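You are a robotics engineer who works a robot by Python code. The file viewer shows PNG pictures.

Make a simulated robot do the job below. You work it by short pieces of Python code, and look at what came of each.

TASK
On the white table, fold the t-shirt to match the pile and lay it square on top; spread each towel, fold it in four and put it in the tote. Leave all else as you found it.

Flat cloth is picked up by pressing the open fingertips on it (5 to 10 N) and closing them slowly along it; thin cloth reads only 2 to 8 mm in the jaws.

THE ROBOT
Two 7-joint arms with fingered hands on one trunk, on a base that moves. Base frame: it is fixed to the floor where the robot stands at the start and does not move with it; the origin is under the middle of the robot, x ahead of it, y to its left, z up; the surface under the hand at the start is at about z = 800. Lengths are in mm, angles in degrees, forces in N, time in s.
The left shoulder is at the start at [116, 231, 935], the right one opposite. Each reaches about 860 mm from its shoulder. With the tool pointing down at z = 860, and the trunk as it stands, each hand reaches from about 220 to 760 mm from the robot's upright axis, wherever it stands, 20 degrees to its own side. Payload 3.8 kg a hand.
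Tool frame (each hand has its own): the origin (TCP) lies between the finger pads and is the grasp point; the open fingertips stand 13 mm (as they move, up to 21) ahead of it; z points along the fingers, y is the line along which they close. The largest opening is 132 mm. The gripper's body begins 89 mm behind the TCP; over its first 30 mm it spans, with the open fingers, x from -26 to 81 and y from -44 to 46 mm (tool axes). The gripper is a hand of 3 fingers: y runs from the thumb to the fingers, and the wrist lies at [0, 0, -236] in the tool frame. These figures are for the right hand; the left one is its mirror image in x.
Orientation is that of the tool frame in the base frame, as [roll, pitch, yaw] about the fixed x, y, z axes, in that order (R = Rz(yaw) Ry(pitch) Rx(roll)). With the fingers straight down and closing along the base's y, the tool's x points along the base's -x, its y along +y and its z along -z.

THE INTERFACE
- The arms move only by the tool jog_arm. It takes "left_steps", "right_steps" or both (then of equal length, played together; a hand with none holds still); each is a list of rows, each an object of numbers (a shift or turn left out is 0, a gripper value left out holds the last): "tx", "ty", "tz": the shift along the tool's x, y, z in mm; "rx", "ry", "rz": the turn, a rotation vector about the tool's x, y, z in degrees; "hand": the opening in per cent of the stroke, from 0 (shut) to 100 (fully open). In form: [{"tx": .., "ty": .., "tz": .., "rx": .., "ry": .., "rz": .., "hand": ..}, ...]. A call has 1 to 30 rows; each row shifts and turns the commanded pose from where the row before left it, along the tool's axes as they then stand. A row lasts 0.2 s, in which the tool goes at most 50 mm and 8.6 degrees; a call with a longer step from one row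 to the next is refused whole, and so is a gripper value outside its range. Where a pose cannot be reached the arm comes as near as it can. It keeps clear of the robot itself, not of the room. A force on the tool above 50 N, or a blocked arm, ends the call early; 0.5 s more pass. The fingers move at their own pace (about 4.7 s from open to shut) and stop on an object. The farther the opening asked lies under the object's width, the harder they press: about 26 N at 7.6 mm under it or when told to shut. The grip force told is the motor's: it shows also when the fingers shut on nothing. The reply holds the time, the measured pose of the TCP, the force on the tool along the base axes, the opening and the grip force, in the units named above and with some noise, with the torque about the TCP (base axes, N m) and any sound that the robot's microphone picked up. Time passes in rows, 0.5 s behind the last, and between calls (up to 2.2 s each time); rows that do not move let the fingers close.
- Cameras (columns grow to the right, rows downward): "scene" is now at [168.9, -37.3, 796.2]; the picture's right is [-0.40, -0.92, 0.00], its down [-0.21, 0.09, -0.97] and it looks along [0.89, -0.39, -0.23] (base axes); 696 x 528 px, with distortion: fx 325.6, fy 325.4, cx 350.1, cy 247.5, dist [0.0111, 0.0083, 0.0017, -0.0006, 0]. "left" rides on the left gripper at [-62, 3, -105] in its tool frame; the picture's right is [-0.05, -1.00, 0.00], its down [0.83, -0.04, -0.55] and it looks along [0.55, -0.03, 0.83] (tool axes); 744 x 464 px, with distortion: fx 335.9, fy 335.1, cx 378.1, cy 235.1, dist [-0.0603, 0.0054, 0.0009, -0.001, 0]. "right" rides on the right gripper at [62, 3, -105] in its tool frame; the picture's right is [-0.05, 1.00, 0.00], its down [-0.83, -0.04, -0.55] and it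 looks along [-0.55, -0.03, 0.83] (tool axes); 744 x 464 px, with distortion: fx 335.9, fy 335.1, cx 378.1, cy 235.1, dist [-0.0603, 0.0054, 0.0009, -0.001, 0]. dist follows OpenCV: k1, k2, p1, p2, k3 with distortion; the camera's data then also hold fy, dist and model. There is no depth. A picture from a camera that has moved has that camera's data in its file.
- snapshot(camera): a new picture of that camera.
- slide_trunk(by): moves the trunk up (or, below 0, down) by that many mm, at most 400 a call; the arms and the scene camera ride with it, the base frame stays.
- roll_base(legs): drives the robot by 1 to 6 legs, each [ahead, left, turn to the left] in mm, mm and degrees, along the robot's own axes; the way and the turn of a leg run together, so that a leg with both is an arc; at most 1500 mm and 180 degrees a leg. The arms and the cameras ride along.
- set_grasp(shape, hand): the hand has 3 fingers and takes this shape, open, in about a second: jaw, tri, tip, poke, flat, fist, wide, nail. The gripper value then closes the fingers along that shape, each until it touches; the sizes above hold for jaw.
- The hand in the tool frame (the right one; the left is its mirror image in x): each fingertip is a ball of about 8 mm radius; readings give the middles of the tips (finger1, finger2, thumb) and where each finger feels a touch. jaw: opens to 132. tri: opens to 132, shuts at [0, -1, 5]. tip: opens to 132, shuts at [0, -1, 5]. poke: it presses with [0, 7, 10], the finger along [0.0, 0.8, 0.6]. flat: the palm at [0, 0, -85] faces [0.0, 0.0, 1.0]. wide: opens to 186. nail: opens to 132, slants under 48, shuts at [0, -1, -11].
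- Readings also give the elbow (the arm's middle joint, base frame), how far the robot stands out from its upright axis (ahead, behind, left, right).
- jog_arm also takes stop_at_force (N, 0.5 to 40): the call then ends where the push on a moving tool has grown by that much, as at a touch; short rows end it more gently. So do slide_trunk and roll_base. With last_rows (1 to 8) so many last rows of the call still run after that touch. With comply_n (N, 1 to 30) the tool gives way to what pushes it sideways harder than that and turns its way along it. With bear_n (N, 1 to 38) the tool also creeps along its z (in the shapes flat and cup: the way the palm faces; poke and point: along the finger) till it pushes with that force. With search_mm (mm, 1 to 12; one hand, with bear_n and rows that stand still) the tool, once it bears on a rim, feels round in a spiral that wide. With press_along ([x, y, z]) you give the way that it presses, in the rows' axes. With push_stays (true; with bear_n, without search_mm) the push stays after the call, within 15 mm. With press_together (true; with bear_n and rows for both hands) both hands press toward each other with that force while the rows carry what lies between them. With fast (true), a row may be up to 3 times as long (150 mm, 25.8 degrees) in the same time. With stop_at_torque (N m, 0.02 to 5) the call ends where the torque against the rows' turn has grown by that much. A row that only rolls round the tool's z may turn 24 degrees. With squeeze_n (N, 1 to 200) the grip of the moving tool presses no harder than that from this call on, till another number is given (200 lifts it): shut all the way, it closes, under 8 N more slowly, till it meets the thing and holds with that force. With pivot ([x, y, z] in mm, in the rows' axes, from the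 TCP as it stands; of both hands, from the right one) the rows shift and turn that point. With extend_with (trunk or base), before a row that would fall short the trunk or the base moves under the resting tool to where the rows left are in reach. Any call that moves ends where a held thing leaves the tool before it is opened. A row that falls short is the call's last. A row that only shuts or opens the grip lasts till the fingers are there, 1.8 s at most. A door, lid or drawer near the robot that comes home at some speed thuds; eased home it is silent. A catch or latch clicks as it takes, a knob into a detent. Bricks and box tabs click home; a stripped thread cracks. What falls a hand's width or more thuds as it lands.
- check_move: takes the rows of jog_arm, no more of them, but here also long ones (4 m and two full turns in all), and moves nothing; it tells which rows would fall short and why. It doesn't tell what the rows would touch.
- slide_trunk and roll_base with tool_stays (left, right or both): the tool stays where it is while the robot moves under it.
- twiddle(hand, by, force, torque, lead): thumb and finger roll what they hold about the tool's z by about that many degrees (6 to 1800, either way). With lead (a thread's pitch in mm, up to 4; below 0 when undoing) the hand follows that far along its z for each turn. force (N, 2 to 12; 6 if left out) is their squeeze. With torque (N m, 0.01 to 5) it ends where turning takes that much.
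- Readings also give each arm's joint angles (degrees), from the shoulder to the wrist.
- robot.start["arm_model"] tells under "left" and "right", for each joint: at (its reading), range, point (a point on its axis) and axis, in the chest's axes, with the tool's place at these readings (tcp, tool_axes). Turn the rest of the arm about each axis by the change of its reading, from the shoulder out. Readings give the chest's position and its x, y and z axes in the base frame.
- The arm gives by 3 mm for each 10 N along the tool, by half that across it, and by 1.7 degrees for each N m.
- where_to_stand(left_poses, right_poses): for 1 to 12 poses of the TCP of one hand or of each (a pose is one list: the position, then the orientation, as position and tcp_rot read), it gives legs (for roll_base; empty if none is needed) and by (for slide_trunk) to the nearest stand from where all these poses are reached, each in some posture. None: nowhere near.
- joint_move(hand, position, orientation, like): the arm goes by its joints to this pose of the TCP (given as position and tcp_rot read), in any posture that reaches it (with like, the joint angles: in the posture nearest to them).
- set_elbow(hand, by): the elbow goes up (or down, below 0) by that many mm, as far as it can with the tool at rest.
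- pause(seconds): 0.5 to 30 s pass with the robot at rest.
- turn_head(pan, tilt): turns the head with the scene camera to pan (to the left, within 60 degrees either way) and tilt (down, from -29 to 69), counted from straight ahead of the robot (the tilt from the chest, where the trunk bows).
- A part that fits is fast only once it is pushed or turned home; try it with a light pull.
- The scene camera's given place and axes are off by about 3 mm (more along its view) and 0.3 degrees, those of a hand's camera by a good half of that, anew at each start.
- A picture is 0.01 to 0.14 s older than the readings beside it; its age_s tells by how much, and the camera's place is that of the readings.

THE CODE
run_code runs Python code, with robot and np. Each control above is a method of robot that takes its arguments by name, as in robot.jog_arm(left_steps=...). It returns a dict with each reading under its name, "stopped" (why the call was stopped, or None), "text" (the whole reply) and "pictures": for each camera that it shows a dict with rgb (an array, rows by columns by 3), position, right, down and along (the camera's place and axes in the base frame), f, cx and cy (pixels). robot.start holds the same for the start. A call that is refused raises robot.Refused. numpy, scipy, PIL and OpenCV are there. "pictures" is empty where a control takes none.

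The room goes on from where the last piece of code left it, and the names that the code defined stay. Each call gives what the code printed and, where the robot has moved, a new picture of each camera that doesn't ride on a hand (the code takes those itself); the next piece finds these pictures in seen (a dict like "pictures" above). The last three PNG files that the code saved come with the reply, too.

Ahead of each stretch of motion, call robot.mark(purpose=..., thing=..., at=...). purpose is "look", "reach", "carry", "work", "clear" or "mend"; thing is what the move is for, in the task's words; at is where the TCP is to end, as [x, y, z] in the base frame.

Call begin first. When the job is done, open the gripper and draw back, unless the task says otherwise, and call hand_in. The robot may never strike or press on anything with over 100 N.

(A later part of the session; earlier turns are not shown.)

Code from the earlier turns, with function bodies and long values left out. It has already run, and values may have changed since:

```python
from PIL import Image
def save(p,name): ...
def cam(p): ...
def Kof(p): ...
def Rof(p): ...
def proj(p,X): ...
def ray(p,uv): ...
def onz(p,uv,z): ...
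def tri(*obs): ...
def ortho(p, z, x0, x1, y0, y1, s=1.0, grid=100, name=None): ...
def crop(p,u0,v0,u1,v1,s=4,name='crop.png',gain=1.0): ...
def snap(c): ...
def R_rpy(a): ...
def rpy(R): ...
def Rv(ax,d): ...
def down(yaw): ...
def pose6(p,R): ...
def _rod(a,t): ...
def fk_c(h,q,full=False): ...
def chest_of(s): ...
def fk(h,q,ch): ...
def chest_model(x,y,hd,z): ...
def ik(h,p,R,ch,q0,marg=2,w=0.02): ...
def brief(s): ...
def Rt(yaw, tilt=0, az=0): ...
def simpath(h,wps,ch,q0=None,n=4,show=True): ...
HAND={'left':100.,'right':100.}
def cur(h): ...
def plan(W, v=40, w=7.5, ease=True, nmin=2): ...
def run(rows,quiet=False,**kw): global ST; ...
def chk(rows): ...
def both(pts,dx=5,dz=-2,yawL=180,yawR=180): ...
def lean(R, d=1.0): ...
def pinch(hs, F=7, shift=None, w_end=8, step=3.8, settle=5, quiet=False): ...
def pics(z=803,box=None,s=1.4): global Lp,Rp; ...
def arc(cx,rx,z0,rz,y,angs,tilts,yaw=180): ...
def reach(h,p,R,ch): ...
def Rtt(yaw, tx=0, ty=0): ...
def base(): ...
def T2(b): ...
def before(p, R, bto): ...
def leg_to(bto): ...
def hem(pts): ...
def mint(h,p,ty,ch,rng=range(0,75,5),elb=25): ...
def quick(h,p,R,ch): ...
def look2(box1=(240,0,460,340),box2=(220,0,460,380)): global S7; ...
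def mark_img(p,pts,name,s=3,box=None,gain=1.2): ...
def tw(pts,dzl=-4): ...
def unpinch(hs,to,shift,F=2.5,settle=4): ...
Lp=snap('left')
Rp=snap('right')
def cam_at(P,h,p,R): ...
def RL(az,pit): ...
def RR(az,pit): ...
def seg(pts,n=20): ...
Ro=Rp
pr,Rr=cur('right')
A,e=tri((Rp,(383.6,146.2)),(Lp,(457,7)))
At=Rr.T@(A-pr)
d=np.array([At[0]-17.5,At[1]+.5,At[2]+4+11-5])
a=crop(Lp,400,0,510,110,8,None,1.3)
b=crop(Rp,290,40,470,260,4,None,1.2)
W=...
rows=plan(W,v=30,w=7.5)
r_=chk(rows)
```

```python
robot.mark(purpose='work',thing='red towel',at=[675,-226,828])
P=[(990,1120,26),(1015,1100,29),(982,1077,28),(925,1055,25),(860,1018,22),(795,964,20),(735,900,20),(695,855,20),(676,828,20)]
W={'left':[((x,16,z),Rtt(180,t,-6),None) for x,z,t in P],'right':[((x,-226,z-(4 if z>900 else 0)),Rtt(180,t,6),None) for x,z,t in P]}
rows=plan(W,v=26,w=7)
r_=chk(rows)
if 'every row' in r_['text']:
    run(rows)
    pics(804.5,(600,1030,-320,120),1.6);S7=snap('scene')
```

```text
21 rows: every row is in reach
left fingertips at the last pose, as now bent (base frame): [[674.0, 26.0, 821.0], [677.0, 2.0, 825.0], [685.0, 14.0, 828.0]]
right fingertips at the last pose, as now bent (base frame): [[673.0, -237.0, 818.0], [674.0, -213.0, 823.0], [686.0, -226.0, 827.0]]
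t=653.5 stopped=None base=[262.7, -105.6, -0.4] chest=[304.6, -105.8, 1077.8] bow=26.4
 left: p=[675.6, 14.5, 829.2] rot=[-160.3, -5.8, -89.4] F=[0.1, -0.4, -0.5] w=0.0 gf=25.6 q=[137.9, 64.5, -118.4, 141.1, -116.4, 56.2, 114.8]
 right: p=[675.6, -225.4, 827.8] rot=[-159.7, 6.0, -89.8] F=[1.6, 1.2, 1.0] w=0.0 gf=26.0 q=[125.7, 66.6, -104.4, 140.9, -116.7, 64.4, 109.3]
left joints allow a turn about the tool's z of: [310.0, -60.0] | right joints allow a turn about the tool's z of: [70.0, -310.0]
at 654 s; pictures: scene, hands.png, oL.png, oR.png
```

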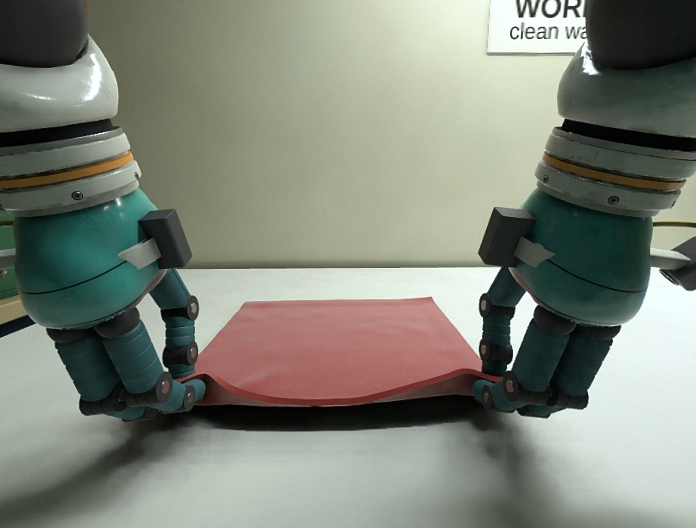

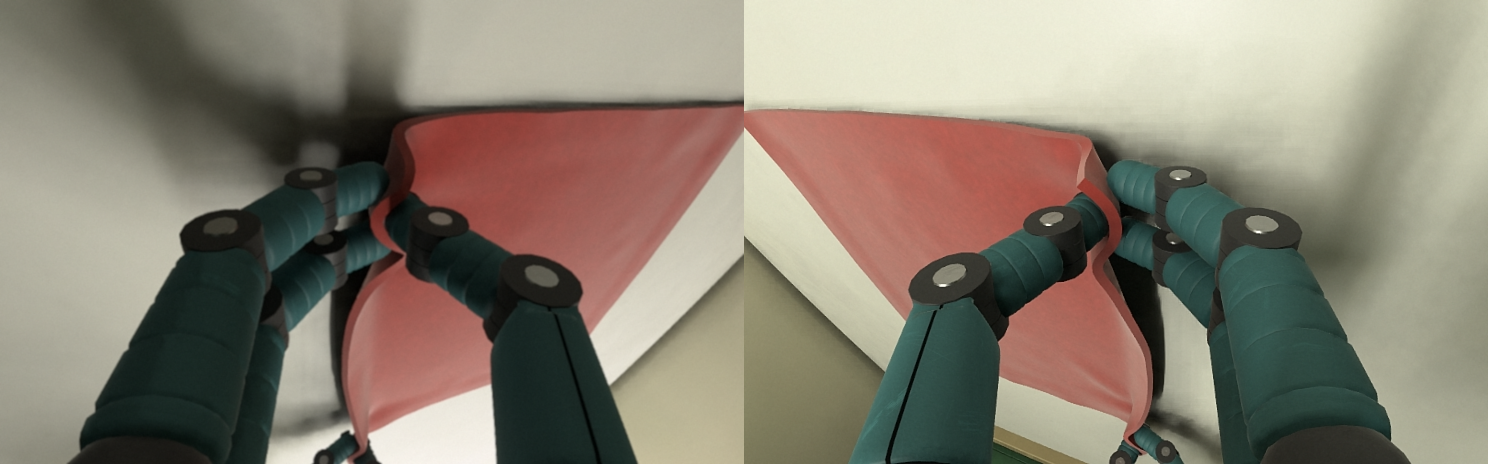

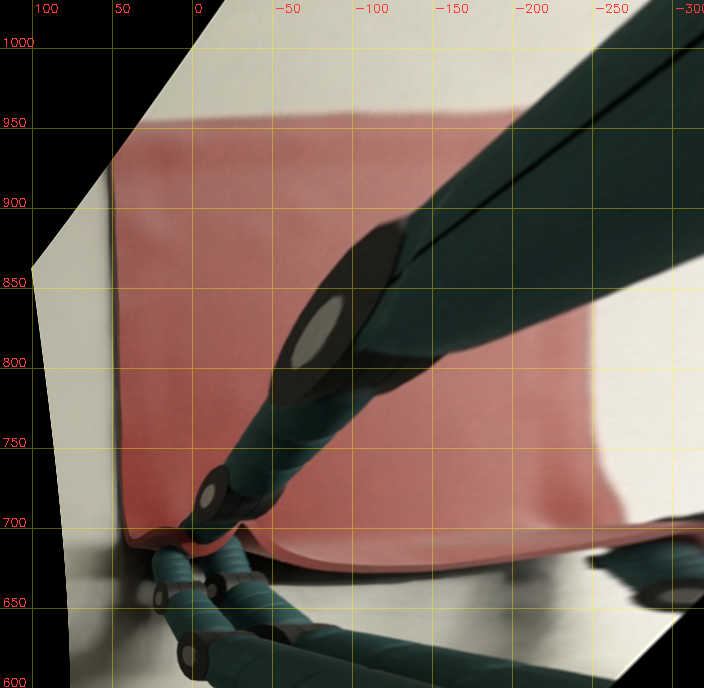

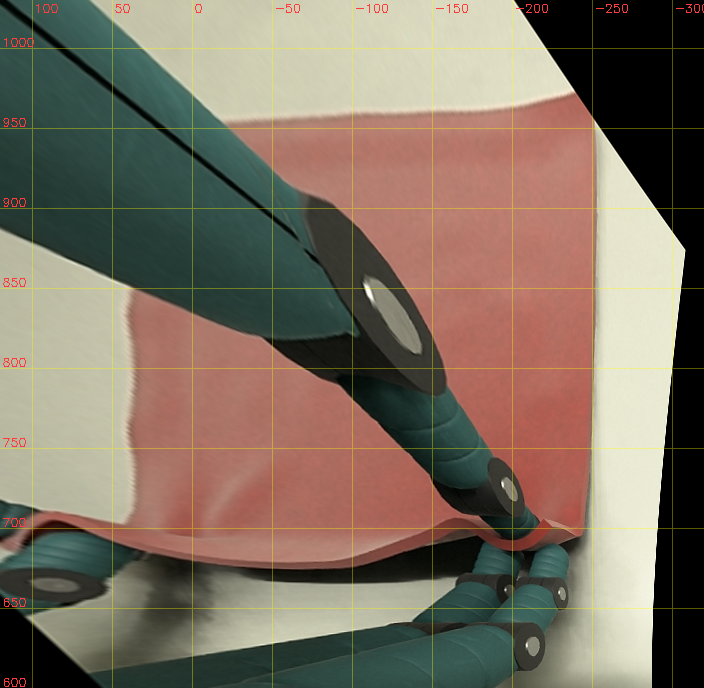

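```python
robot.mark(purpose='work',thing='red towel',at=[936,-224,826])
P=[(693,858,18,0),(736,892,14,1),(798,903,8,2),(864,878,3,3),(913,845,0,4),(932,826,0,4)]
W={'left':[((x-.75*d,15+d*.75,z),Rtt(180,t,-4),None) for x,z,t,d in P],'right':[((x+d,-226+d*.25,z),Rtt(180,t,4),None) for x,z,t,d in P]}
rows=plan(W,v=24,w=7)
r_=chk(rows)
if 'every row' in r_['text']:
    run(rows)
    pics(806,(750,1050,-310,110),2);S7=snap('scene')
```

```text
15 rows: every row is in reach
left fingertips at the last pose, as now bent (base frame): [[926.0, 29.0, 820.0], [928.0, 5.0, 822.0], [938.0, 17.0, 822.0]]
right fingertips at the last pose, as now bent (base frame): [[931.0, -238.0, 817.0], [932.0, -214.0, 820.0], [944.0, -226.0, 821.0]]
t=657.4 stopped=None base=[262.7, -105.6, -0.4] chest=[304.4, -105.8, 1078.2] bow=26.4
 left: p=[928.4, 17.0, 826.6] rot=[-179.8, -4.3, -90.0] F=[-0.4, -1.4, 0.6] w=0.0 gf=26.5 q=[122.1, 40.0, -106.5, 52.5, -59.7, 71.7, 32.3]
 right: p=[936.1, -225.5, 824.9] rot=[179.7, 4.0, -90.3] F=[0.8, 2.2, 1.0] w=0.0 gf=26.4 q=[117.4, 35.3, -95.2, 43.9, -68.5, 78.1, 30.8]
left joints allow a turn about the tool's z of: [200.0, -150.0] | right joints allow a turn about the tool's z of: [150.0, -200.0]
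at 657 s; pictures: scene, hands.png, oL.png, oR.png
```

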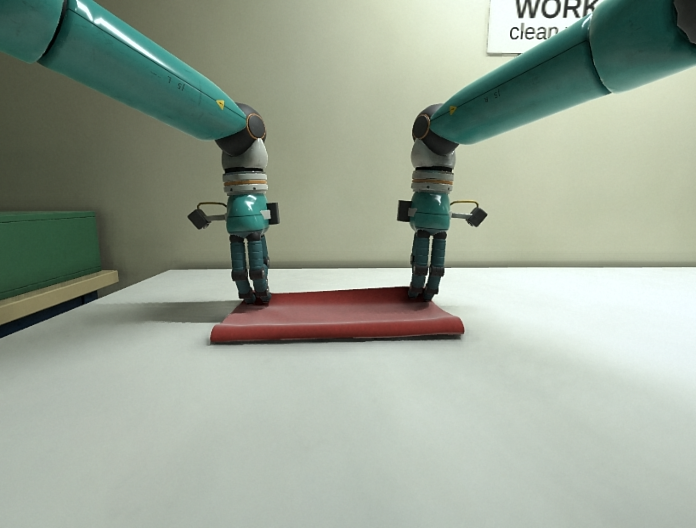

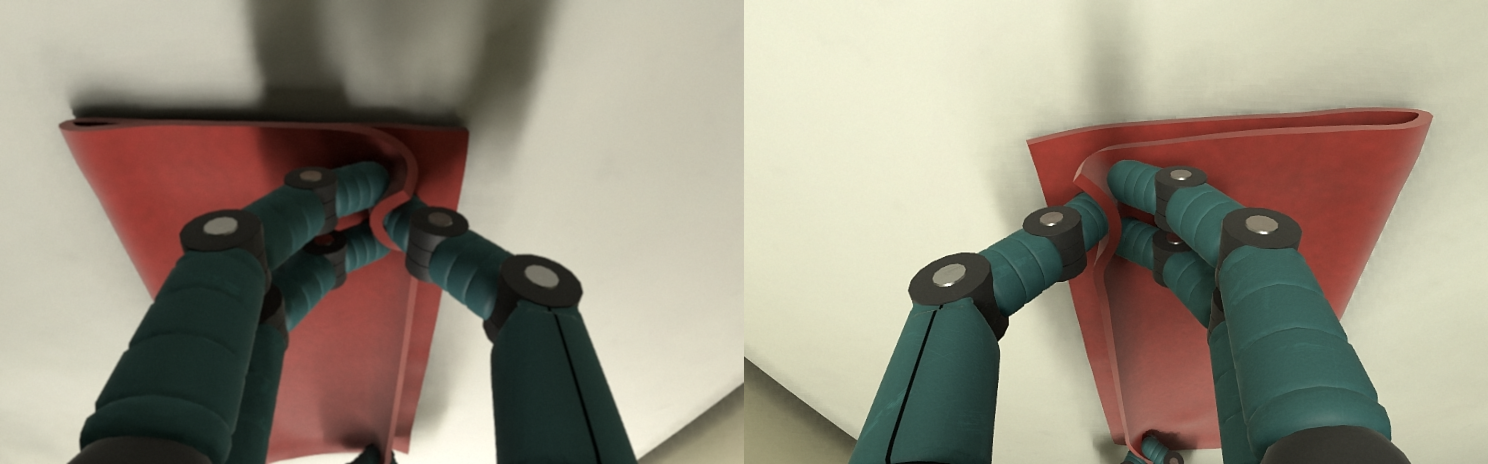

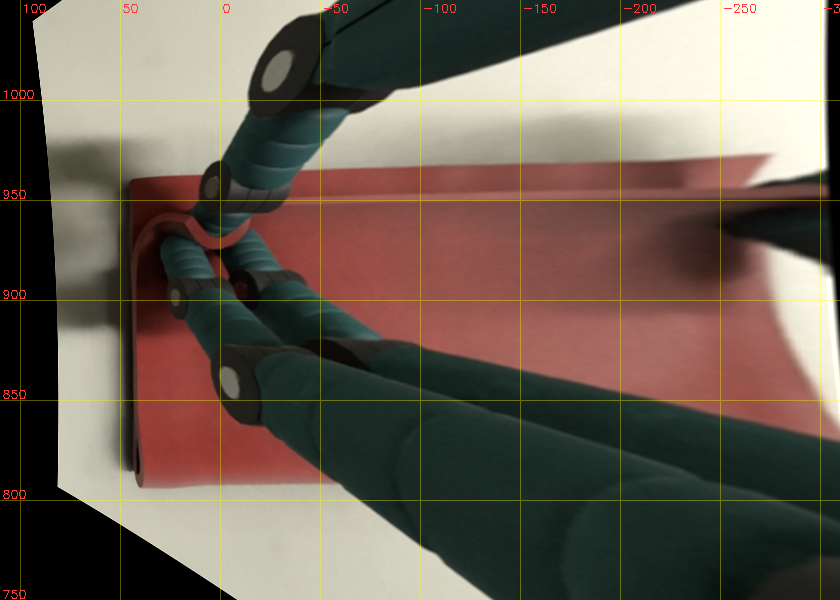

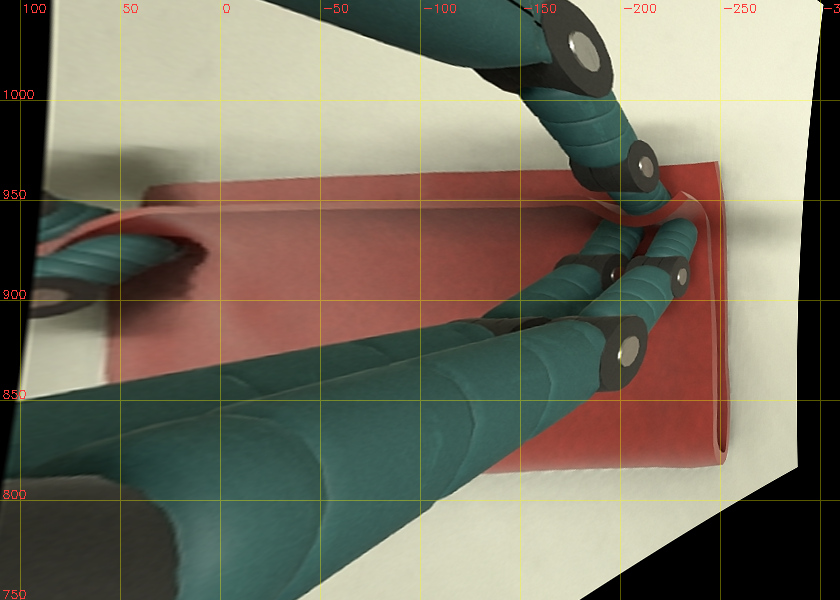

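```python
robot.mark(purpose='clear',thing='red towel',at=[830,160,975])
rel=[{'hand':8,'ty':-3,'tz':1},{'hand':13,'ty':-3.3,'tz':1},{'hand':18,'ty':-3.3},{'hand':22,'ty':-3},{'ty':-6},{'ty':-4,'tz':-4}]
run({'left':rel,'right':[dict(r) for r in rel]},quiet=True)
pl,Rl=cur('left');pr,Rr=cur('right')
W={'left':[(pl+[-2,2,25],Rl,None),((915,65,915),Rtt(178,4,-8),None),((830,160,975),Rtt(170,8,-12),None)],
   'right':[(pr+[-3,0,25],Rr,None),((925,-178,885),Rtt(146,0,2),36),((887,-104,905),lean(Rt(92),.7),None)]}
rows=plan(W,v=35,w=8)
r_=chk(rows)
if 'every row' in r_['text']:
    run(rows)
    pics(808,(750,1050,-310,110),2);S7=snap('scene')
```

```text
13 rows: every row is in reach
left fingertips at the last pose, as now bent (base frame): [[812.0, 174.0, 964.0], [807.0, 151.0, 969.0], [854.0, 156.0, 975.0]]
right fingertips at the last pose, as now bent (base frame): [[874.0, -82.0, 901.0], [898.0, -82.0, 901.0], [888.0, -128.0, 901.0]]
t=662.2 stopped=None base=[262.7, -105.6, -0.4] chest=[304.5, -106.0, 1078.1] bow=26.4
 left: p=[830.1, 159.6, 975.6] rot=[-170.0, -10.5, -100.2] F=[0.1, -0.4, -0.2] w=28.6 gf=0.2 q=[137.3, 83.0, -104.3, 94.1, -62.9, 72.6, 25.6]
 right: p=[886.7, -103.9, 905.7] rot=[179.4, 0.2, -178.0] F=[0.7, 1.5, 0.3] w=47.2 gf=0.0 q=[132.0, 26.1, -102.8, 49.3, -60.0, 81.4, 133.5]
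left joints allow a turn about the tool's z of: [200.0, -160.0] | right joints allow a turn about the tool's z of: [40.0, -300.0]
at 662 s; pictures: scene, hands.png, oL.png, oR.png
```

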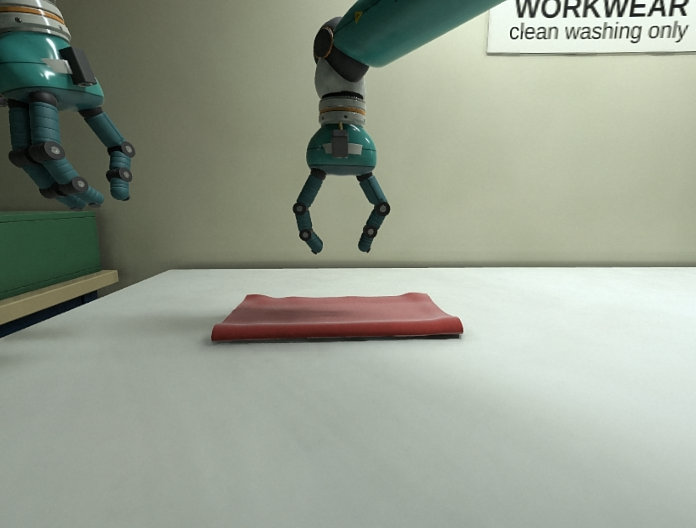

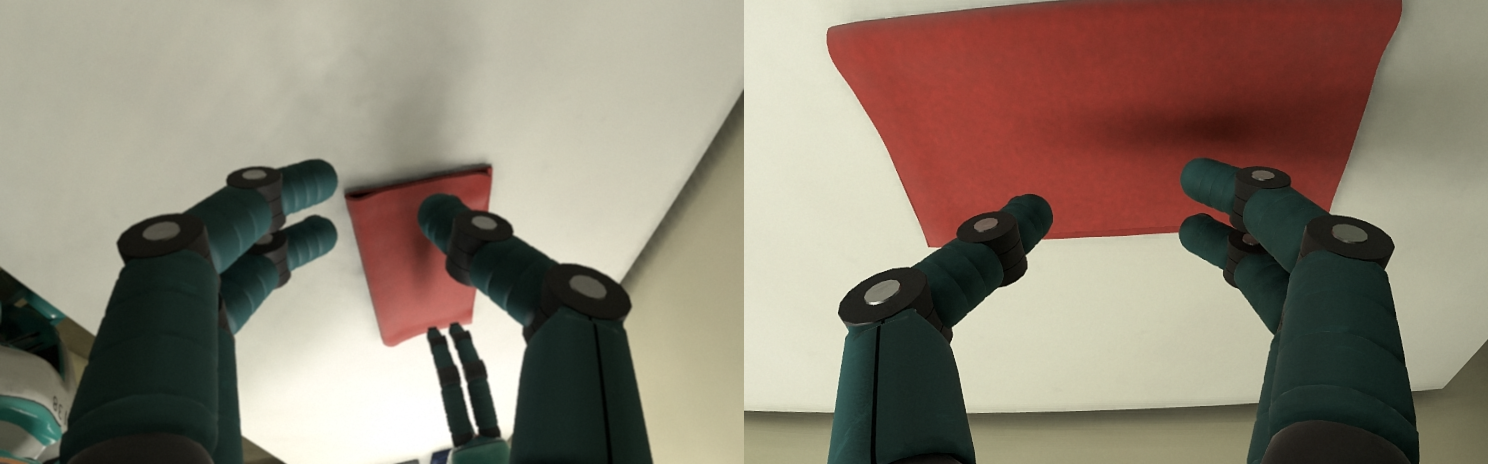

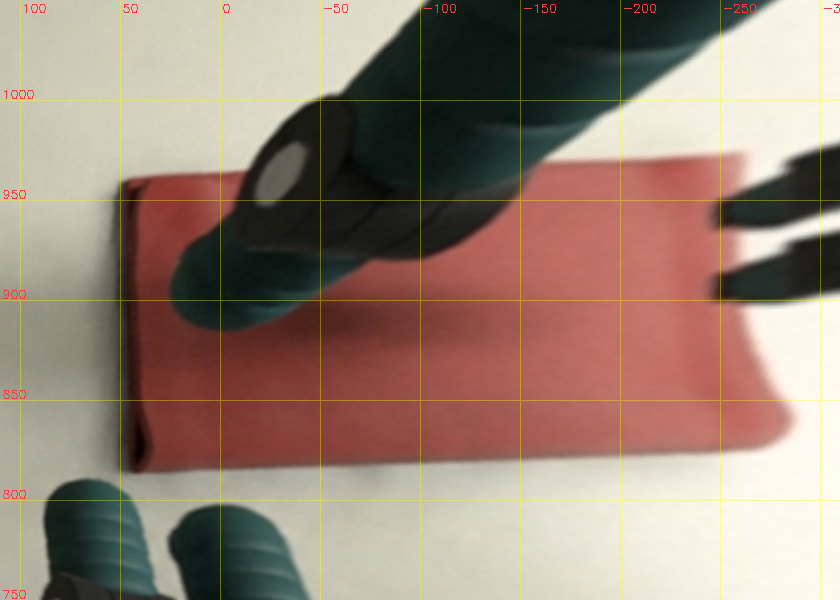

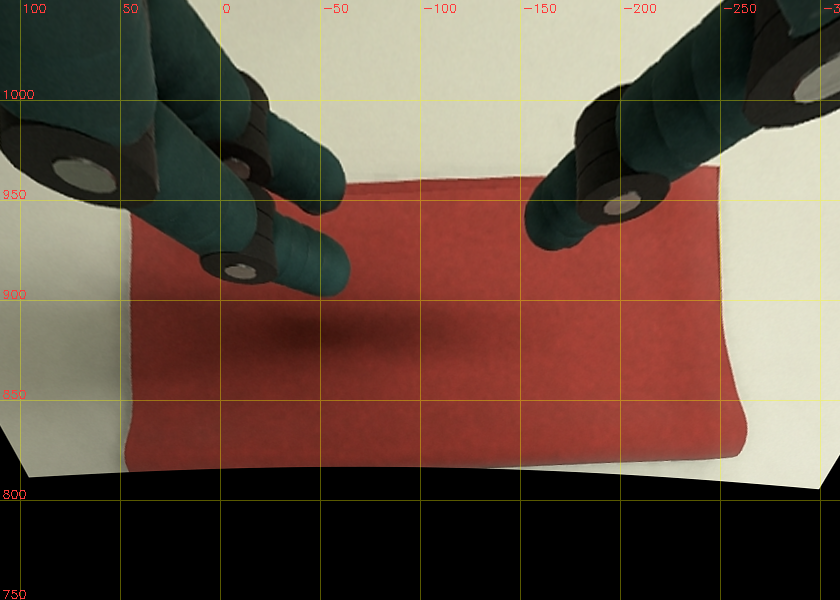

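```python
import inspect
print(cur('right'), cur('left'), base(), HAND)
pics(802,(700,1080,-330,130),2)
```

```text
(array([ 886.7, -103.9,  905.7]), array([[-1., -0.,  0.],
       [-0.,  1.,  0.],
       [-0.,  0., -1.]])) (array([830.1, 159.6, 975.6]), array([[-0.2, -1. ,  0.1],
       [-1. ,  0.1, -0.2],
       [ 0.2, -0.2, -1. ]])) [ 262.7 -105.6   -0.4] {'left': 22, 'right': 36.0}
at 662 s; pictures: hands.png, oL.png, oR.png
```

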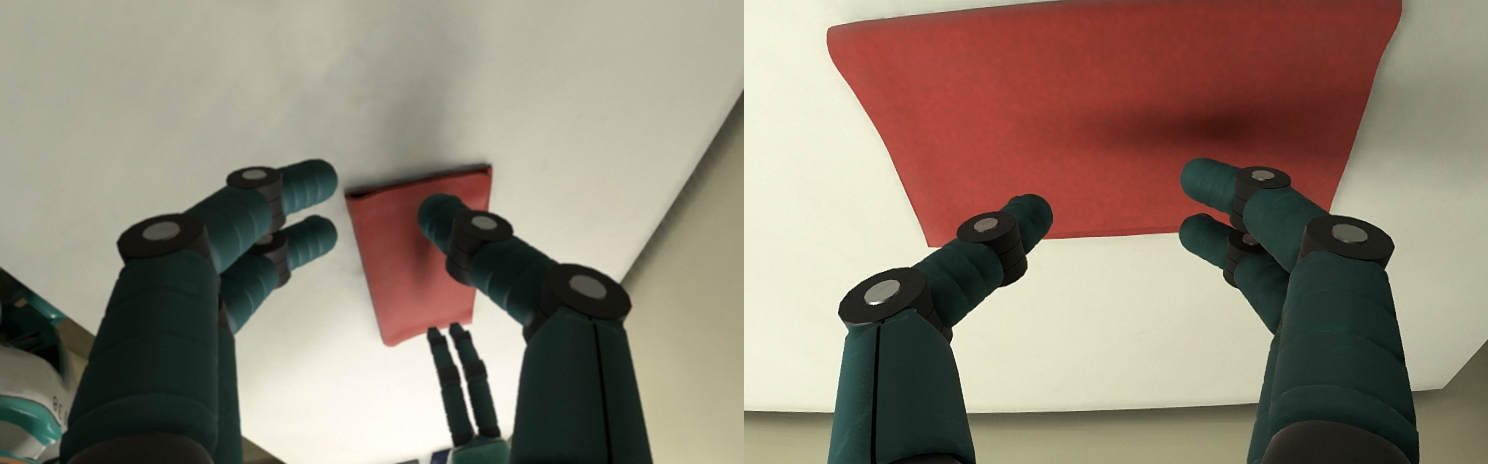

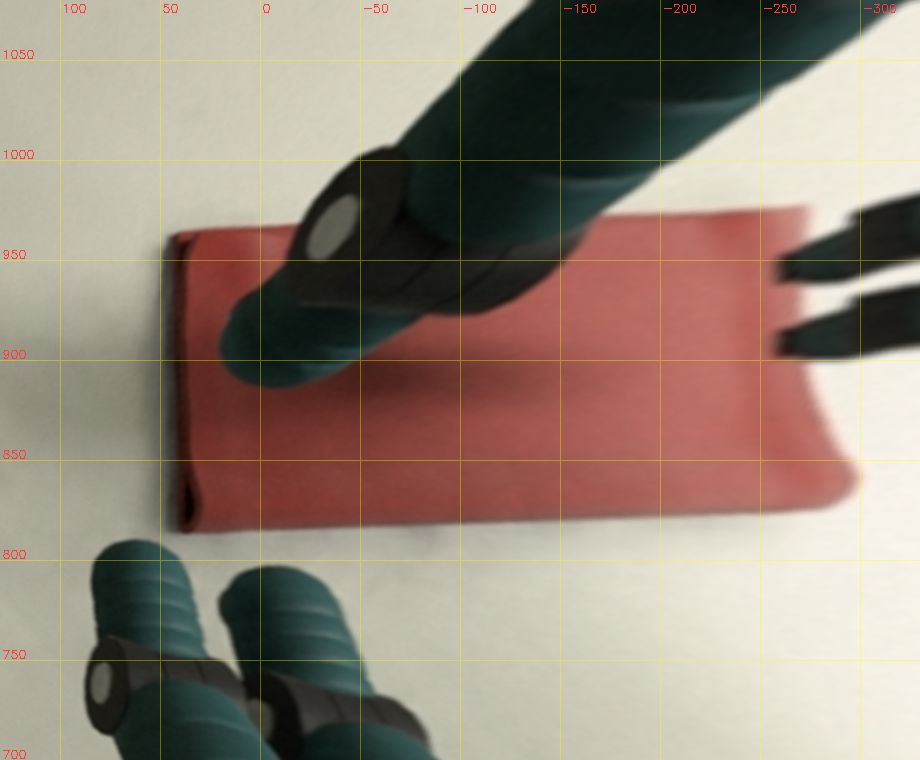

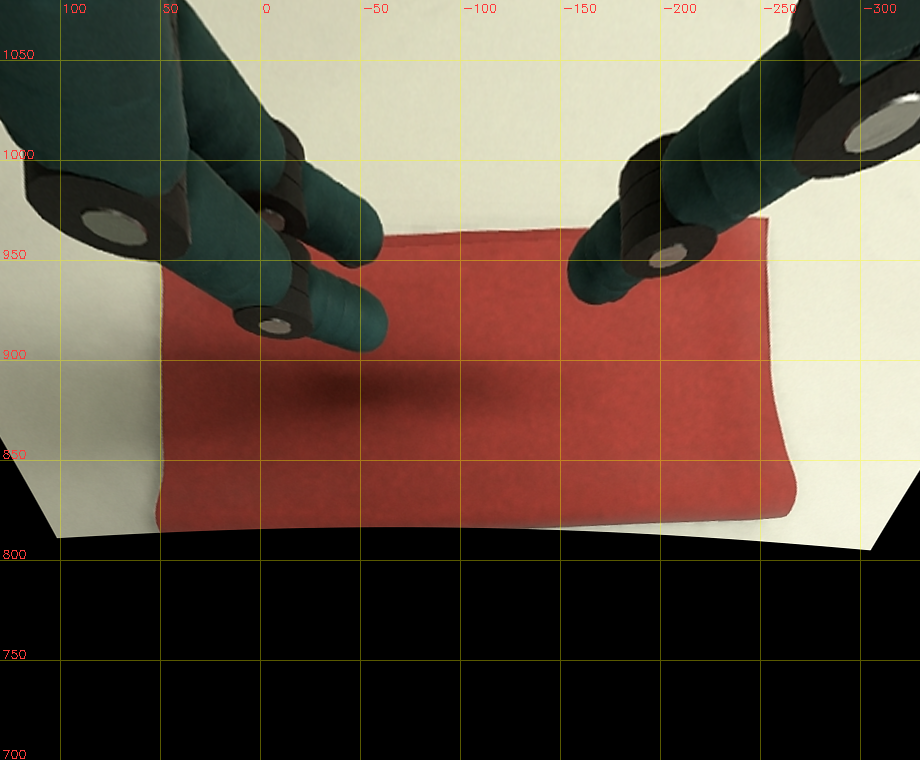

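```python
robot.mark(purpose='reach',thing='red towel',at=[889,-103,815])
Rg=lean(Rt(92),.7)
rows=plan({'right':[((889,-103,826),Rg,36)]},v=32)
run(rows)
robot.mark(purpose='work',thing='red towel',at=[889,-103,815])
pinch(['right'],F=8,w_end=14)
pics(802,(700,1080,-330,130),2)
```

```text
t=663.4 stopped=None base=[262.7, -105.6, -0.4] chest=[304.6, -105.8, 1078.1] bow=26.4
 left: p=[830.3, 159.7, 975.3] rot=[-170.0, -10.5, -100.2] F=[0.1, -0.6, -0.4] w=28.6 gf=0.1 q=[137.2, 83.0, -104.3, 94.0, -62.9, 72.6, 25.6]
 right: p=[888.9, -103.4, 825.3] rot=[179.4, 0.1, -177.9] F=[0.8, 1.2, 0.6] w=47.2 gf=0.0 q=[125.1, 23.6, -104.5, 48.8, -62.9, 74.5, 133.7]
right joints allow a turn about the tool's z of: [40.0, -300.0]
pressed [([889.2, -103.0, 815.8], [0.8, 1.1, 5.6], [-0.25, 0.19, 0.0])]
t=669.6 stopped=None base=[262.7, -105.6, -0.4] chest=[303.9, -105.5, 1078.1] bow=26.3
 left: p=[829.5, 159.9, 975.6] rot=[-170.0, -10.5, -100.2] F=[0.2, -0.4, -0.2] w=28.6 gf=0.0 q=[137.3, 83.0, -104.3, 94.1, -62.9, 72.6, 25.6]
 right: p=[889.0, -102.4, 813.6] rot=[179.0, 0.0, -177.9] F=[0.6, 2.3, 7.9] w=14.6 gf=25.8 q=[123.8, 23.0, -104.5, 48.0, -63.1, 73.6, 133.3]
right joints allow a turn about the tool's z of: [40.0, -300.0]
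at 670 s; pictures: scene, hands.png, oL.png, oR.png
```

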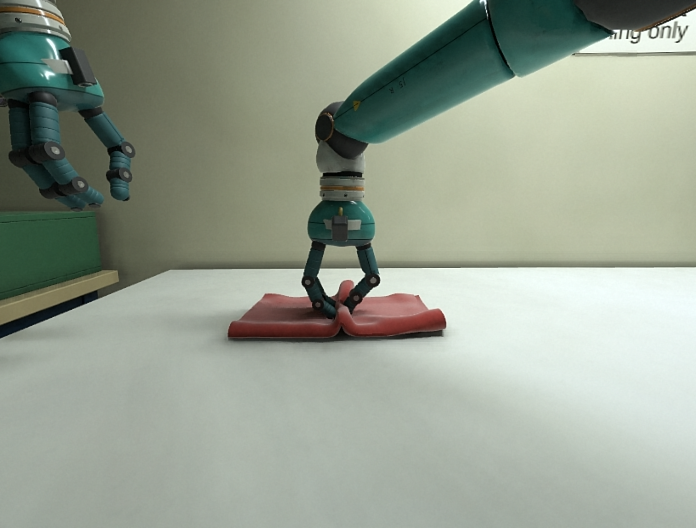

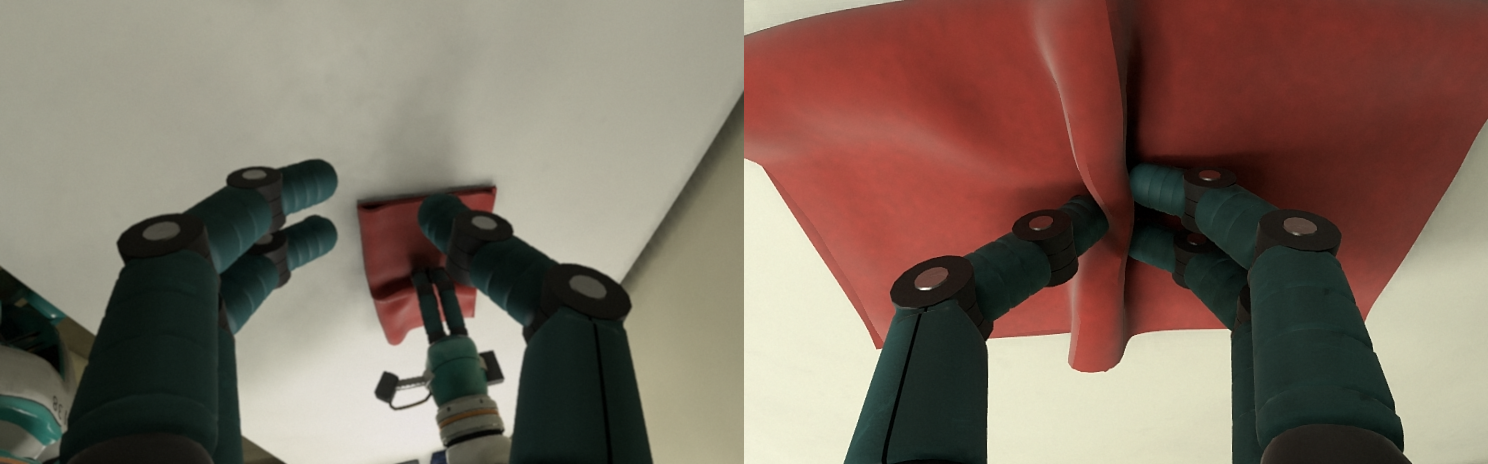

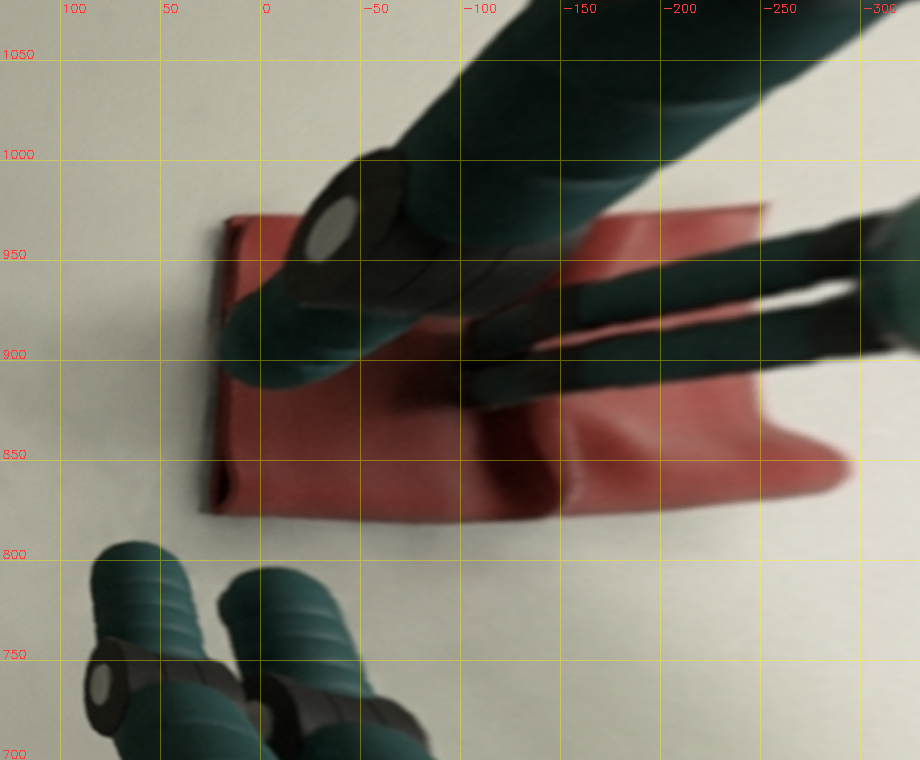

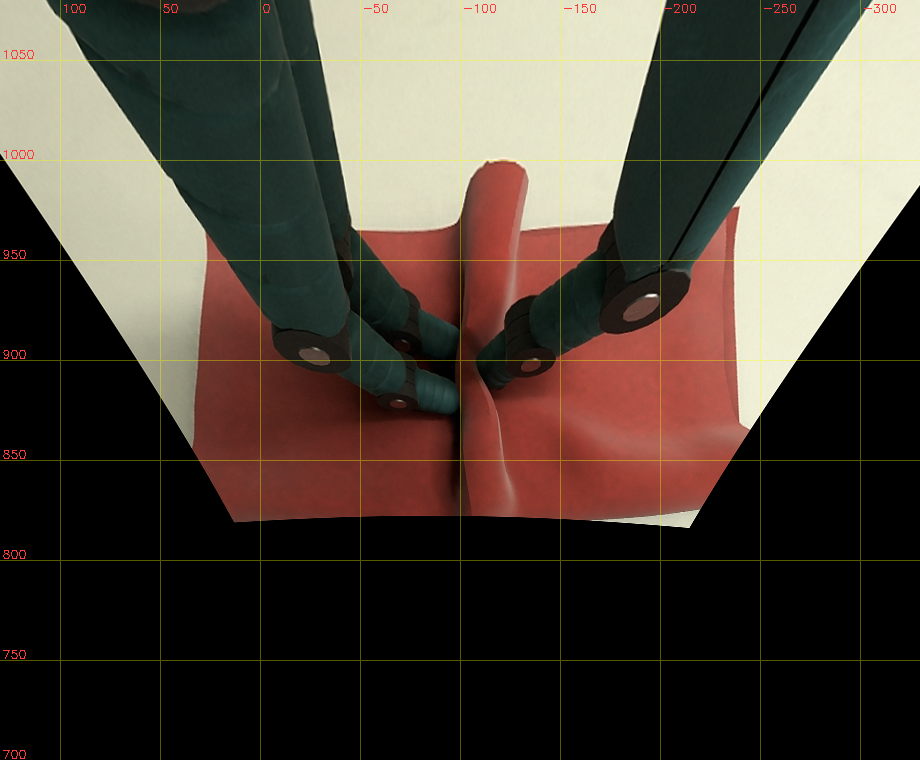

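```python
bto=(185,-1340,0)
pC,RC=before((762,-1660,1055),Rtt(90,0,0),bto)
print(pC)
p0,R0=cur('right')
rows=plan({'right':[((888,-103,880),None),((884,-106,965),None),((868,-170,1025),RC),((852,-300,1050),RC),(pC,RC)]},v=34)
r=chk(rows)
if 'every row' in r['text']:
    robot.mark(purpose='carry',thing='red towel',at=[float(x) for x in pC])
    run(rows)
    pics()
```

```text
[ 837.5 -429.6 1055. ]
16 rows: every row is in reach
right fingertips at the last pose, as now bent (base frame): [[826.0, -416.0, 1049.0], [850.0, -419.0, 1049.0], [837.0, -439.0, 1051.0]]
t=673.2 stopped=None base=[262.7, -105.5, -0.4] chest=[304.8, -105.9, 1077.9] bow=26.4
 left: p=[829.9, 159.9, 975.2] rot=[-170.0, -10.5, -100.2] F=[0.1, -0.3, -0.3] w=28.6 gf=0.0 q=[137.3, 83.1, -104.3, 94.1, -62.9, 72.7, 25.6]
 right: p=[837.1, -429.8, 1052.5] rot=[-179.8, -0.1, 179.6] F=[0.9, 1.0, 0.3] w=14.1 gf=26.0 q=[142.6, 73.0, -103.1, 72.4, -64.3, 97.3, 116.2]
right joints allow a turn about the tool's z of: [60.0, -290.0]
at 674 s; pictures: scene, hands.png
```

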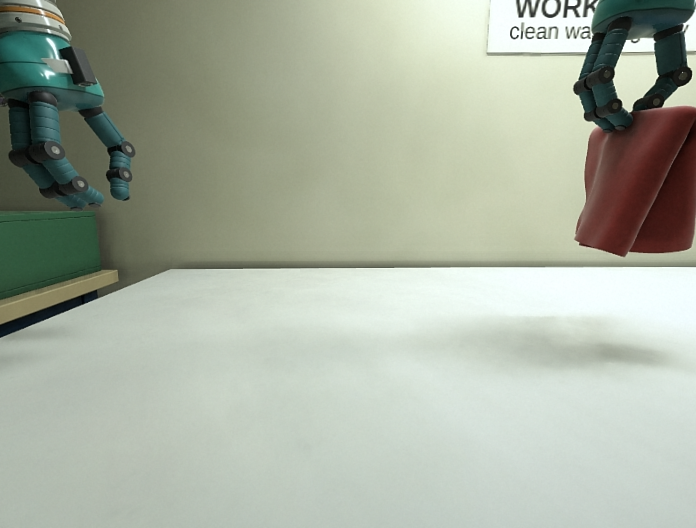

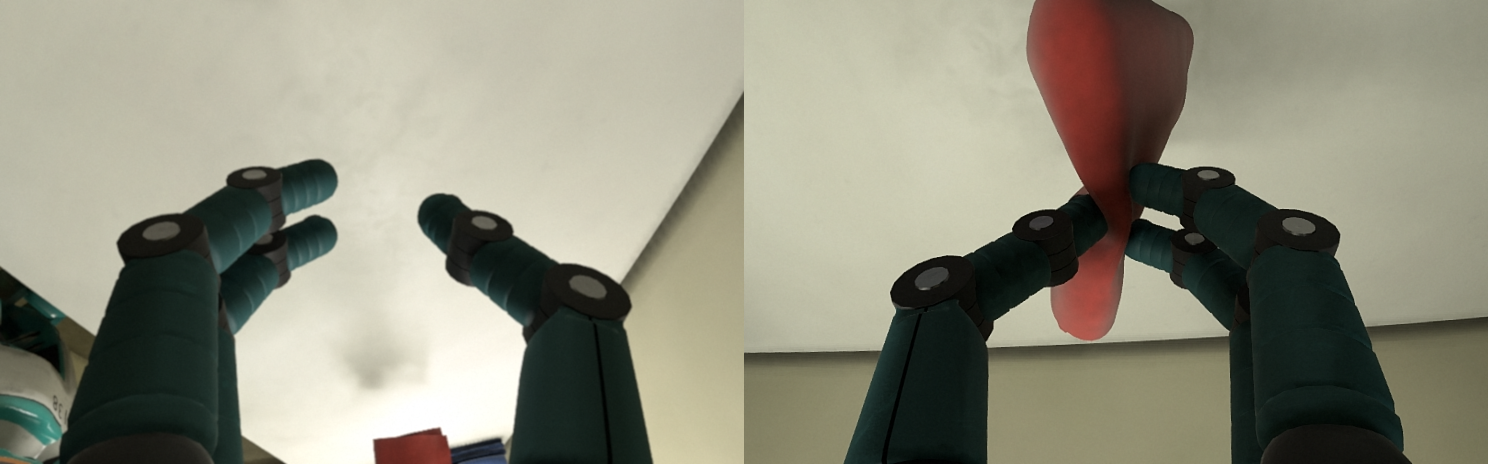

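```python
S=snap('scene')
crop(S,540,60,696,280,4,'c1.png',1.5)
crop(Lp,340,400,540,464,5,'c2.png',1.2)
P,_=cur('right')
for nm,uv in (('bl',(575,238)),('mid',(626,256)),('br',(692,250))):
    print(nm, ray(S,*uv) if False else '')
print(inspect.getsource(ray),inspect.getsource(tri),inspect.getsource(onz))
```

```text
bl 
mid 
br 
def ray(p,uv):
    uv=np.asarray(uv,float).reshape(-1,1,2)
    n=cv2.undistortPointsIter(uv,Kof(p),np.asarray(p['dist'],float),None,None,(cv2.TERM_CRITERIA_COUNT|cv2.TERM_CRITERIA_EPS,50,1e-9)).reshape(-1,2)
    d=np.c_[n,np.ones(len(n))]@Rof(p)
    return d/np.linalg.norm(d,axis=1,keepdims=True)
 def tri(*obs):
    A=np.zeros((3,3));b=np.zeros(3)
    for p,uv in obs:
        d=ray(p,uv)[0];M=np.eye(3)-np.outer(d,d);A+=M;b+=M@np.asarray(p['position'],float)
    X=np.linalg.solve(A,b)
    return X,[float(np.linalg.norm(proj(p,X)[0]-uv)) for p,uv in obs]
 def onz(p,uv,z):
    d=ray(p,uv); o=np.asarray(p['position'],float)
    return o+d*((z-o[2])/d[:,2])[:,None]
at 677 s; pictures: c1.png, c2.png
```

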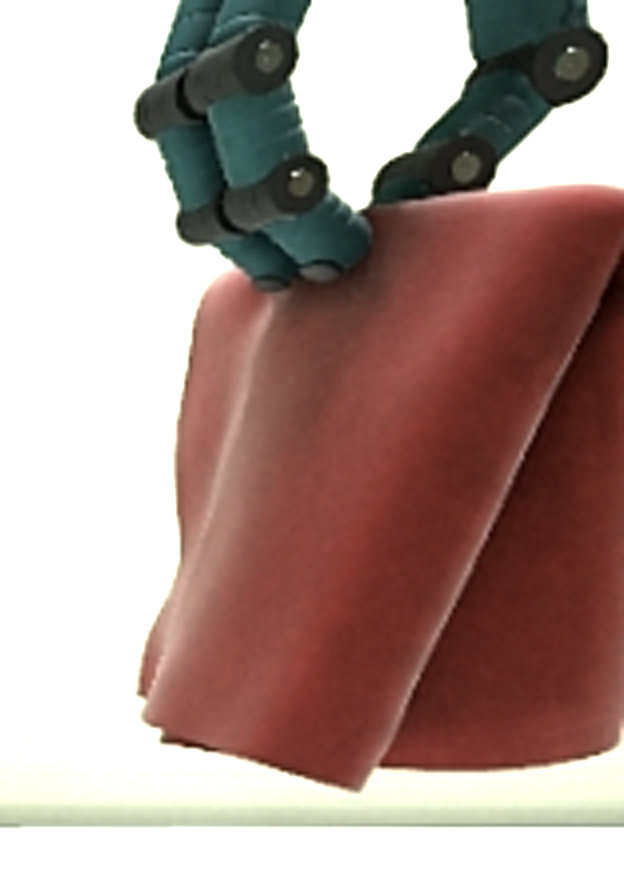

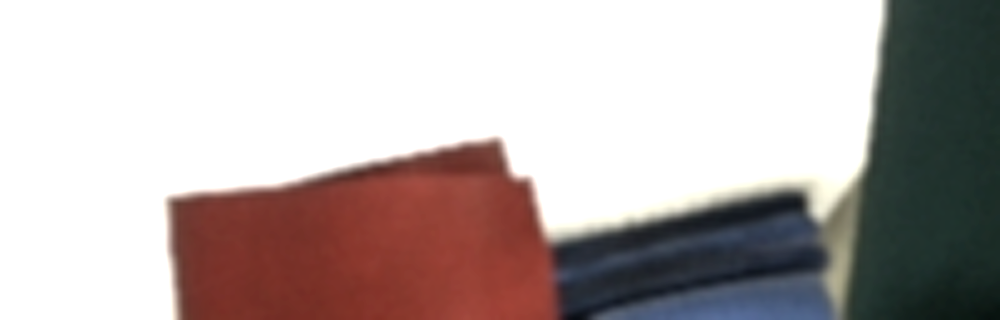

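```python
robot.mark(purpose='carry',thing='red towel',at=[762,-1660,1055])
ST=robot.roll_base(legs=[leg_to(bto)]);brief(ST)
pics(850,(620,920,-1780,-1220),1.6)
```

```text
t=687.4 stopped=None base=[176.8, -1310.3, -0.7] chest=[215.5, -1313.2, 1077.6] bow=26.4
 left: p=[742.5, -1050.9, 975.2] rot=[-170.0, -10.5, -100.5] F=[0.2, -0.2, -0.3] w=28.6 gf=0.1 q=[137.3, 83.0, -104.3, 94.1, -62.9, 72.7, 25.6]
 right: p=[746.4, -1640.3, 1052.7] rot=[-179.7, -0.1, 179.3] F=[1.0, 1.0, 0.4] w=13.9 gf=26.3 q=[142.6, 72.8, -103.1, 72.3, -64.3, 97.3, 116.2]
at 689 s; pictures: scene, hands.png, oL.png, oR.png
```

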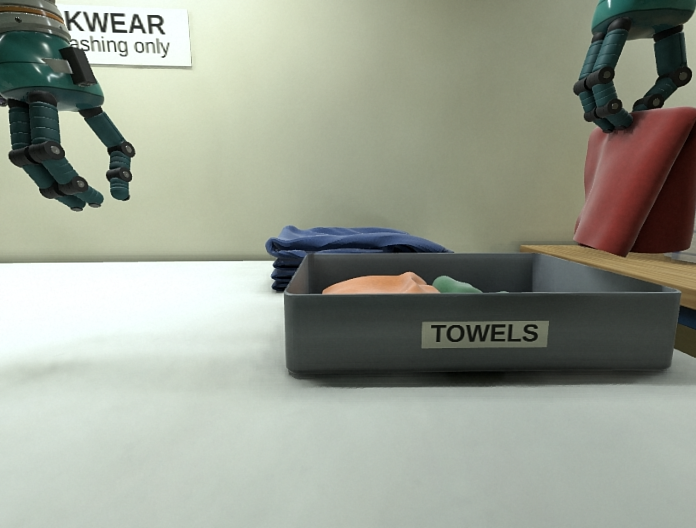

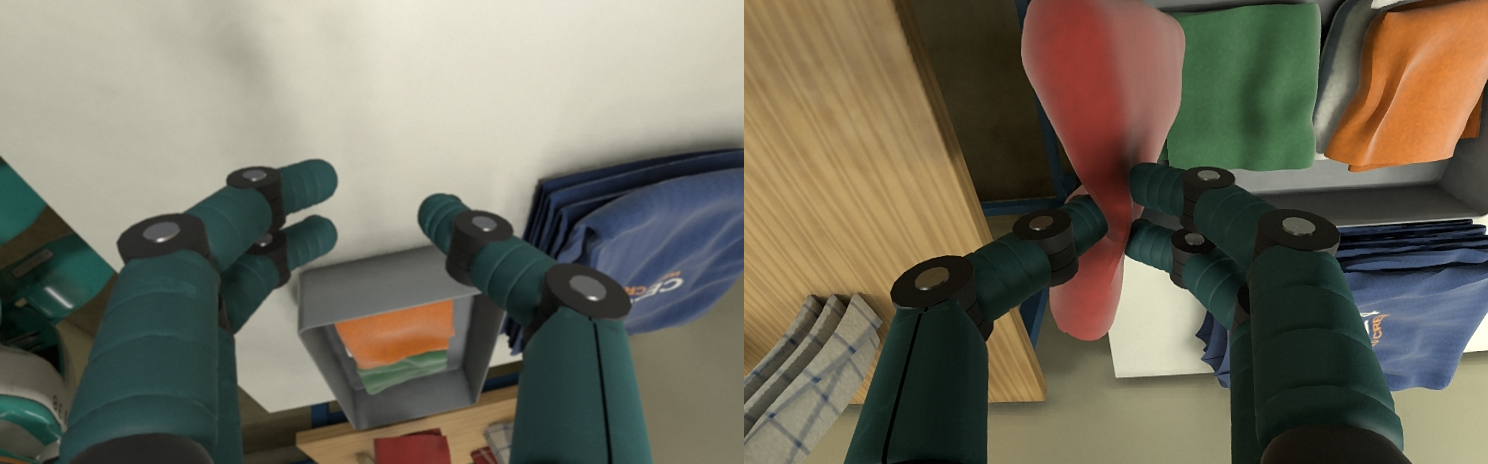

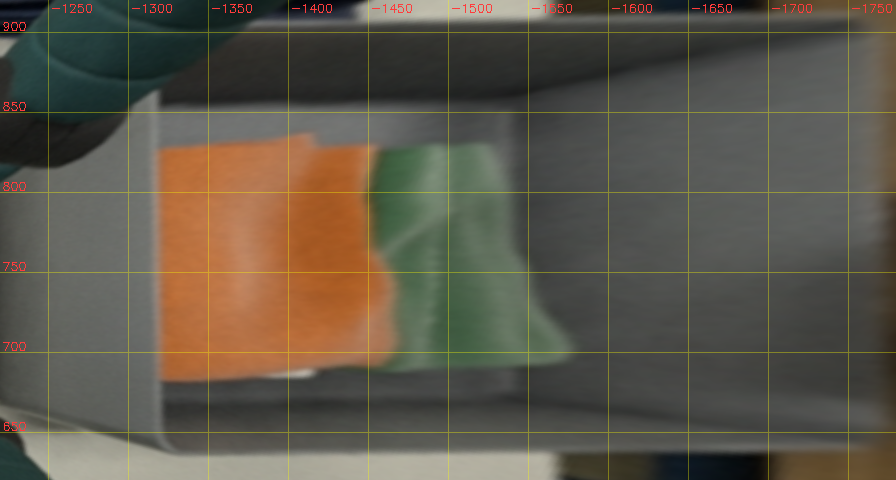

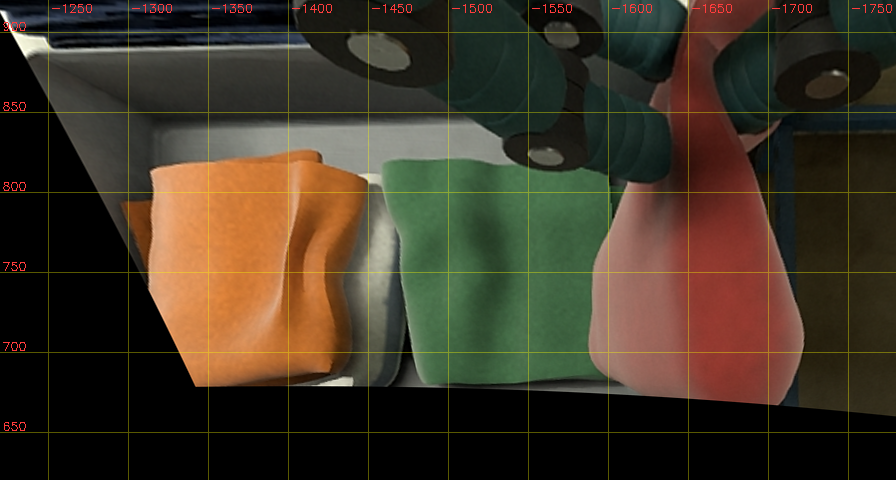

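```python
S=snap('scene')
print('rim scene',onz(S,[(285,293),(680,292),(306,253),(535,253)],883).round(0))
print('rim left',onz(Lp,[(298,330),(362,429),(472,417),(478,292)],883).round(0))
print('wood corner',tri((S,(521,245)),(Rp,(303,401))))
for z in (860,880,900):
    print(z,onz(Rp,[(126,0),(200,190),(296,385)],z).round(0))
print('wood L',tri((Lp,(297,432)),(S,(696,298))))
crop(S,480,90,696,390,4,'c1.png',1.3)
ortho(Rp,830,620,920,-1780,-1220,s=1.6,grid=50,name='oR.png')
print(S['position'])
```

```text
rim scene [[  658. -1261.   883.]
 [  659. -1630.   883.]
 [  894. -1253.   883.]
 [  889. -1631.   883.]]
rim left [[  654. -1267.   883.]
 [  667. -1651.   883.]
 [  887. -1733.   883.]
 [  840. -1262.   883.]]
wood corner (array([ 1224.5, -1796.2,   848.9]), [1.9323705038672931, 2.8139334775617044])
860 [[  655. -1827.   860.]
 [  817. -1823.   860.]
 [ 1153. -1795.   860.]]
880 [[  657. -1814.   880.]
 [  808. -1811.   880.]
 [ 1122. -1784.   880.]]
900 [[  659. -1801.   900.]
 [  799. -1798.   900.]
 [ 1090. -1773.   900.]]
wood L (array([  573.7, -1549.7,   899.5]), [2.583098458429862, 5.76666287729708])
[  363.1 -1316.4   967.1]
at 690 s; pictures: c1.png, oR.png
```

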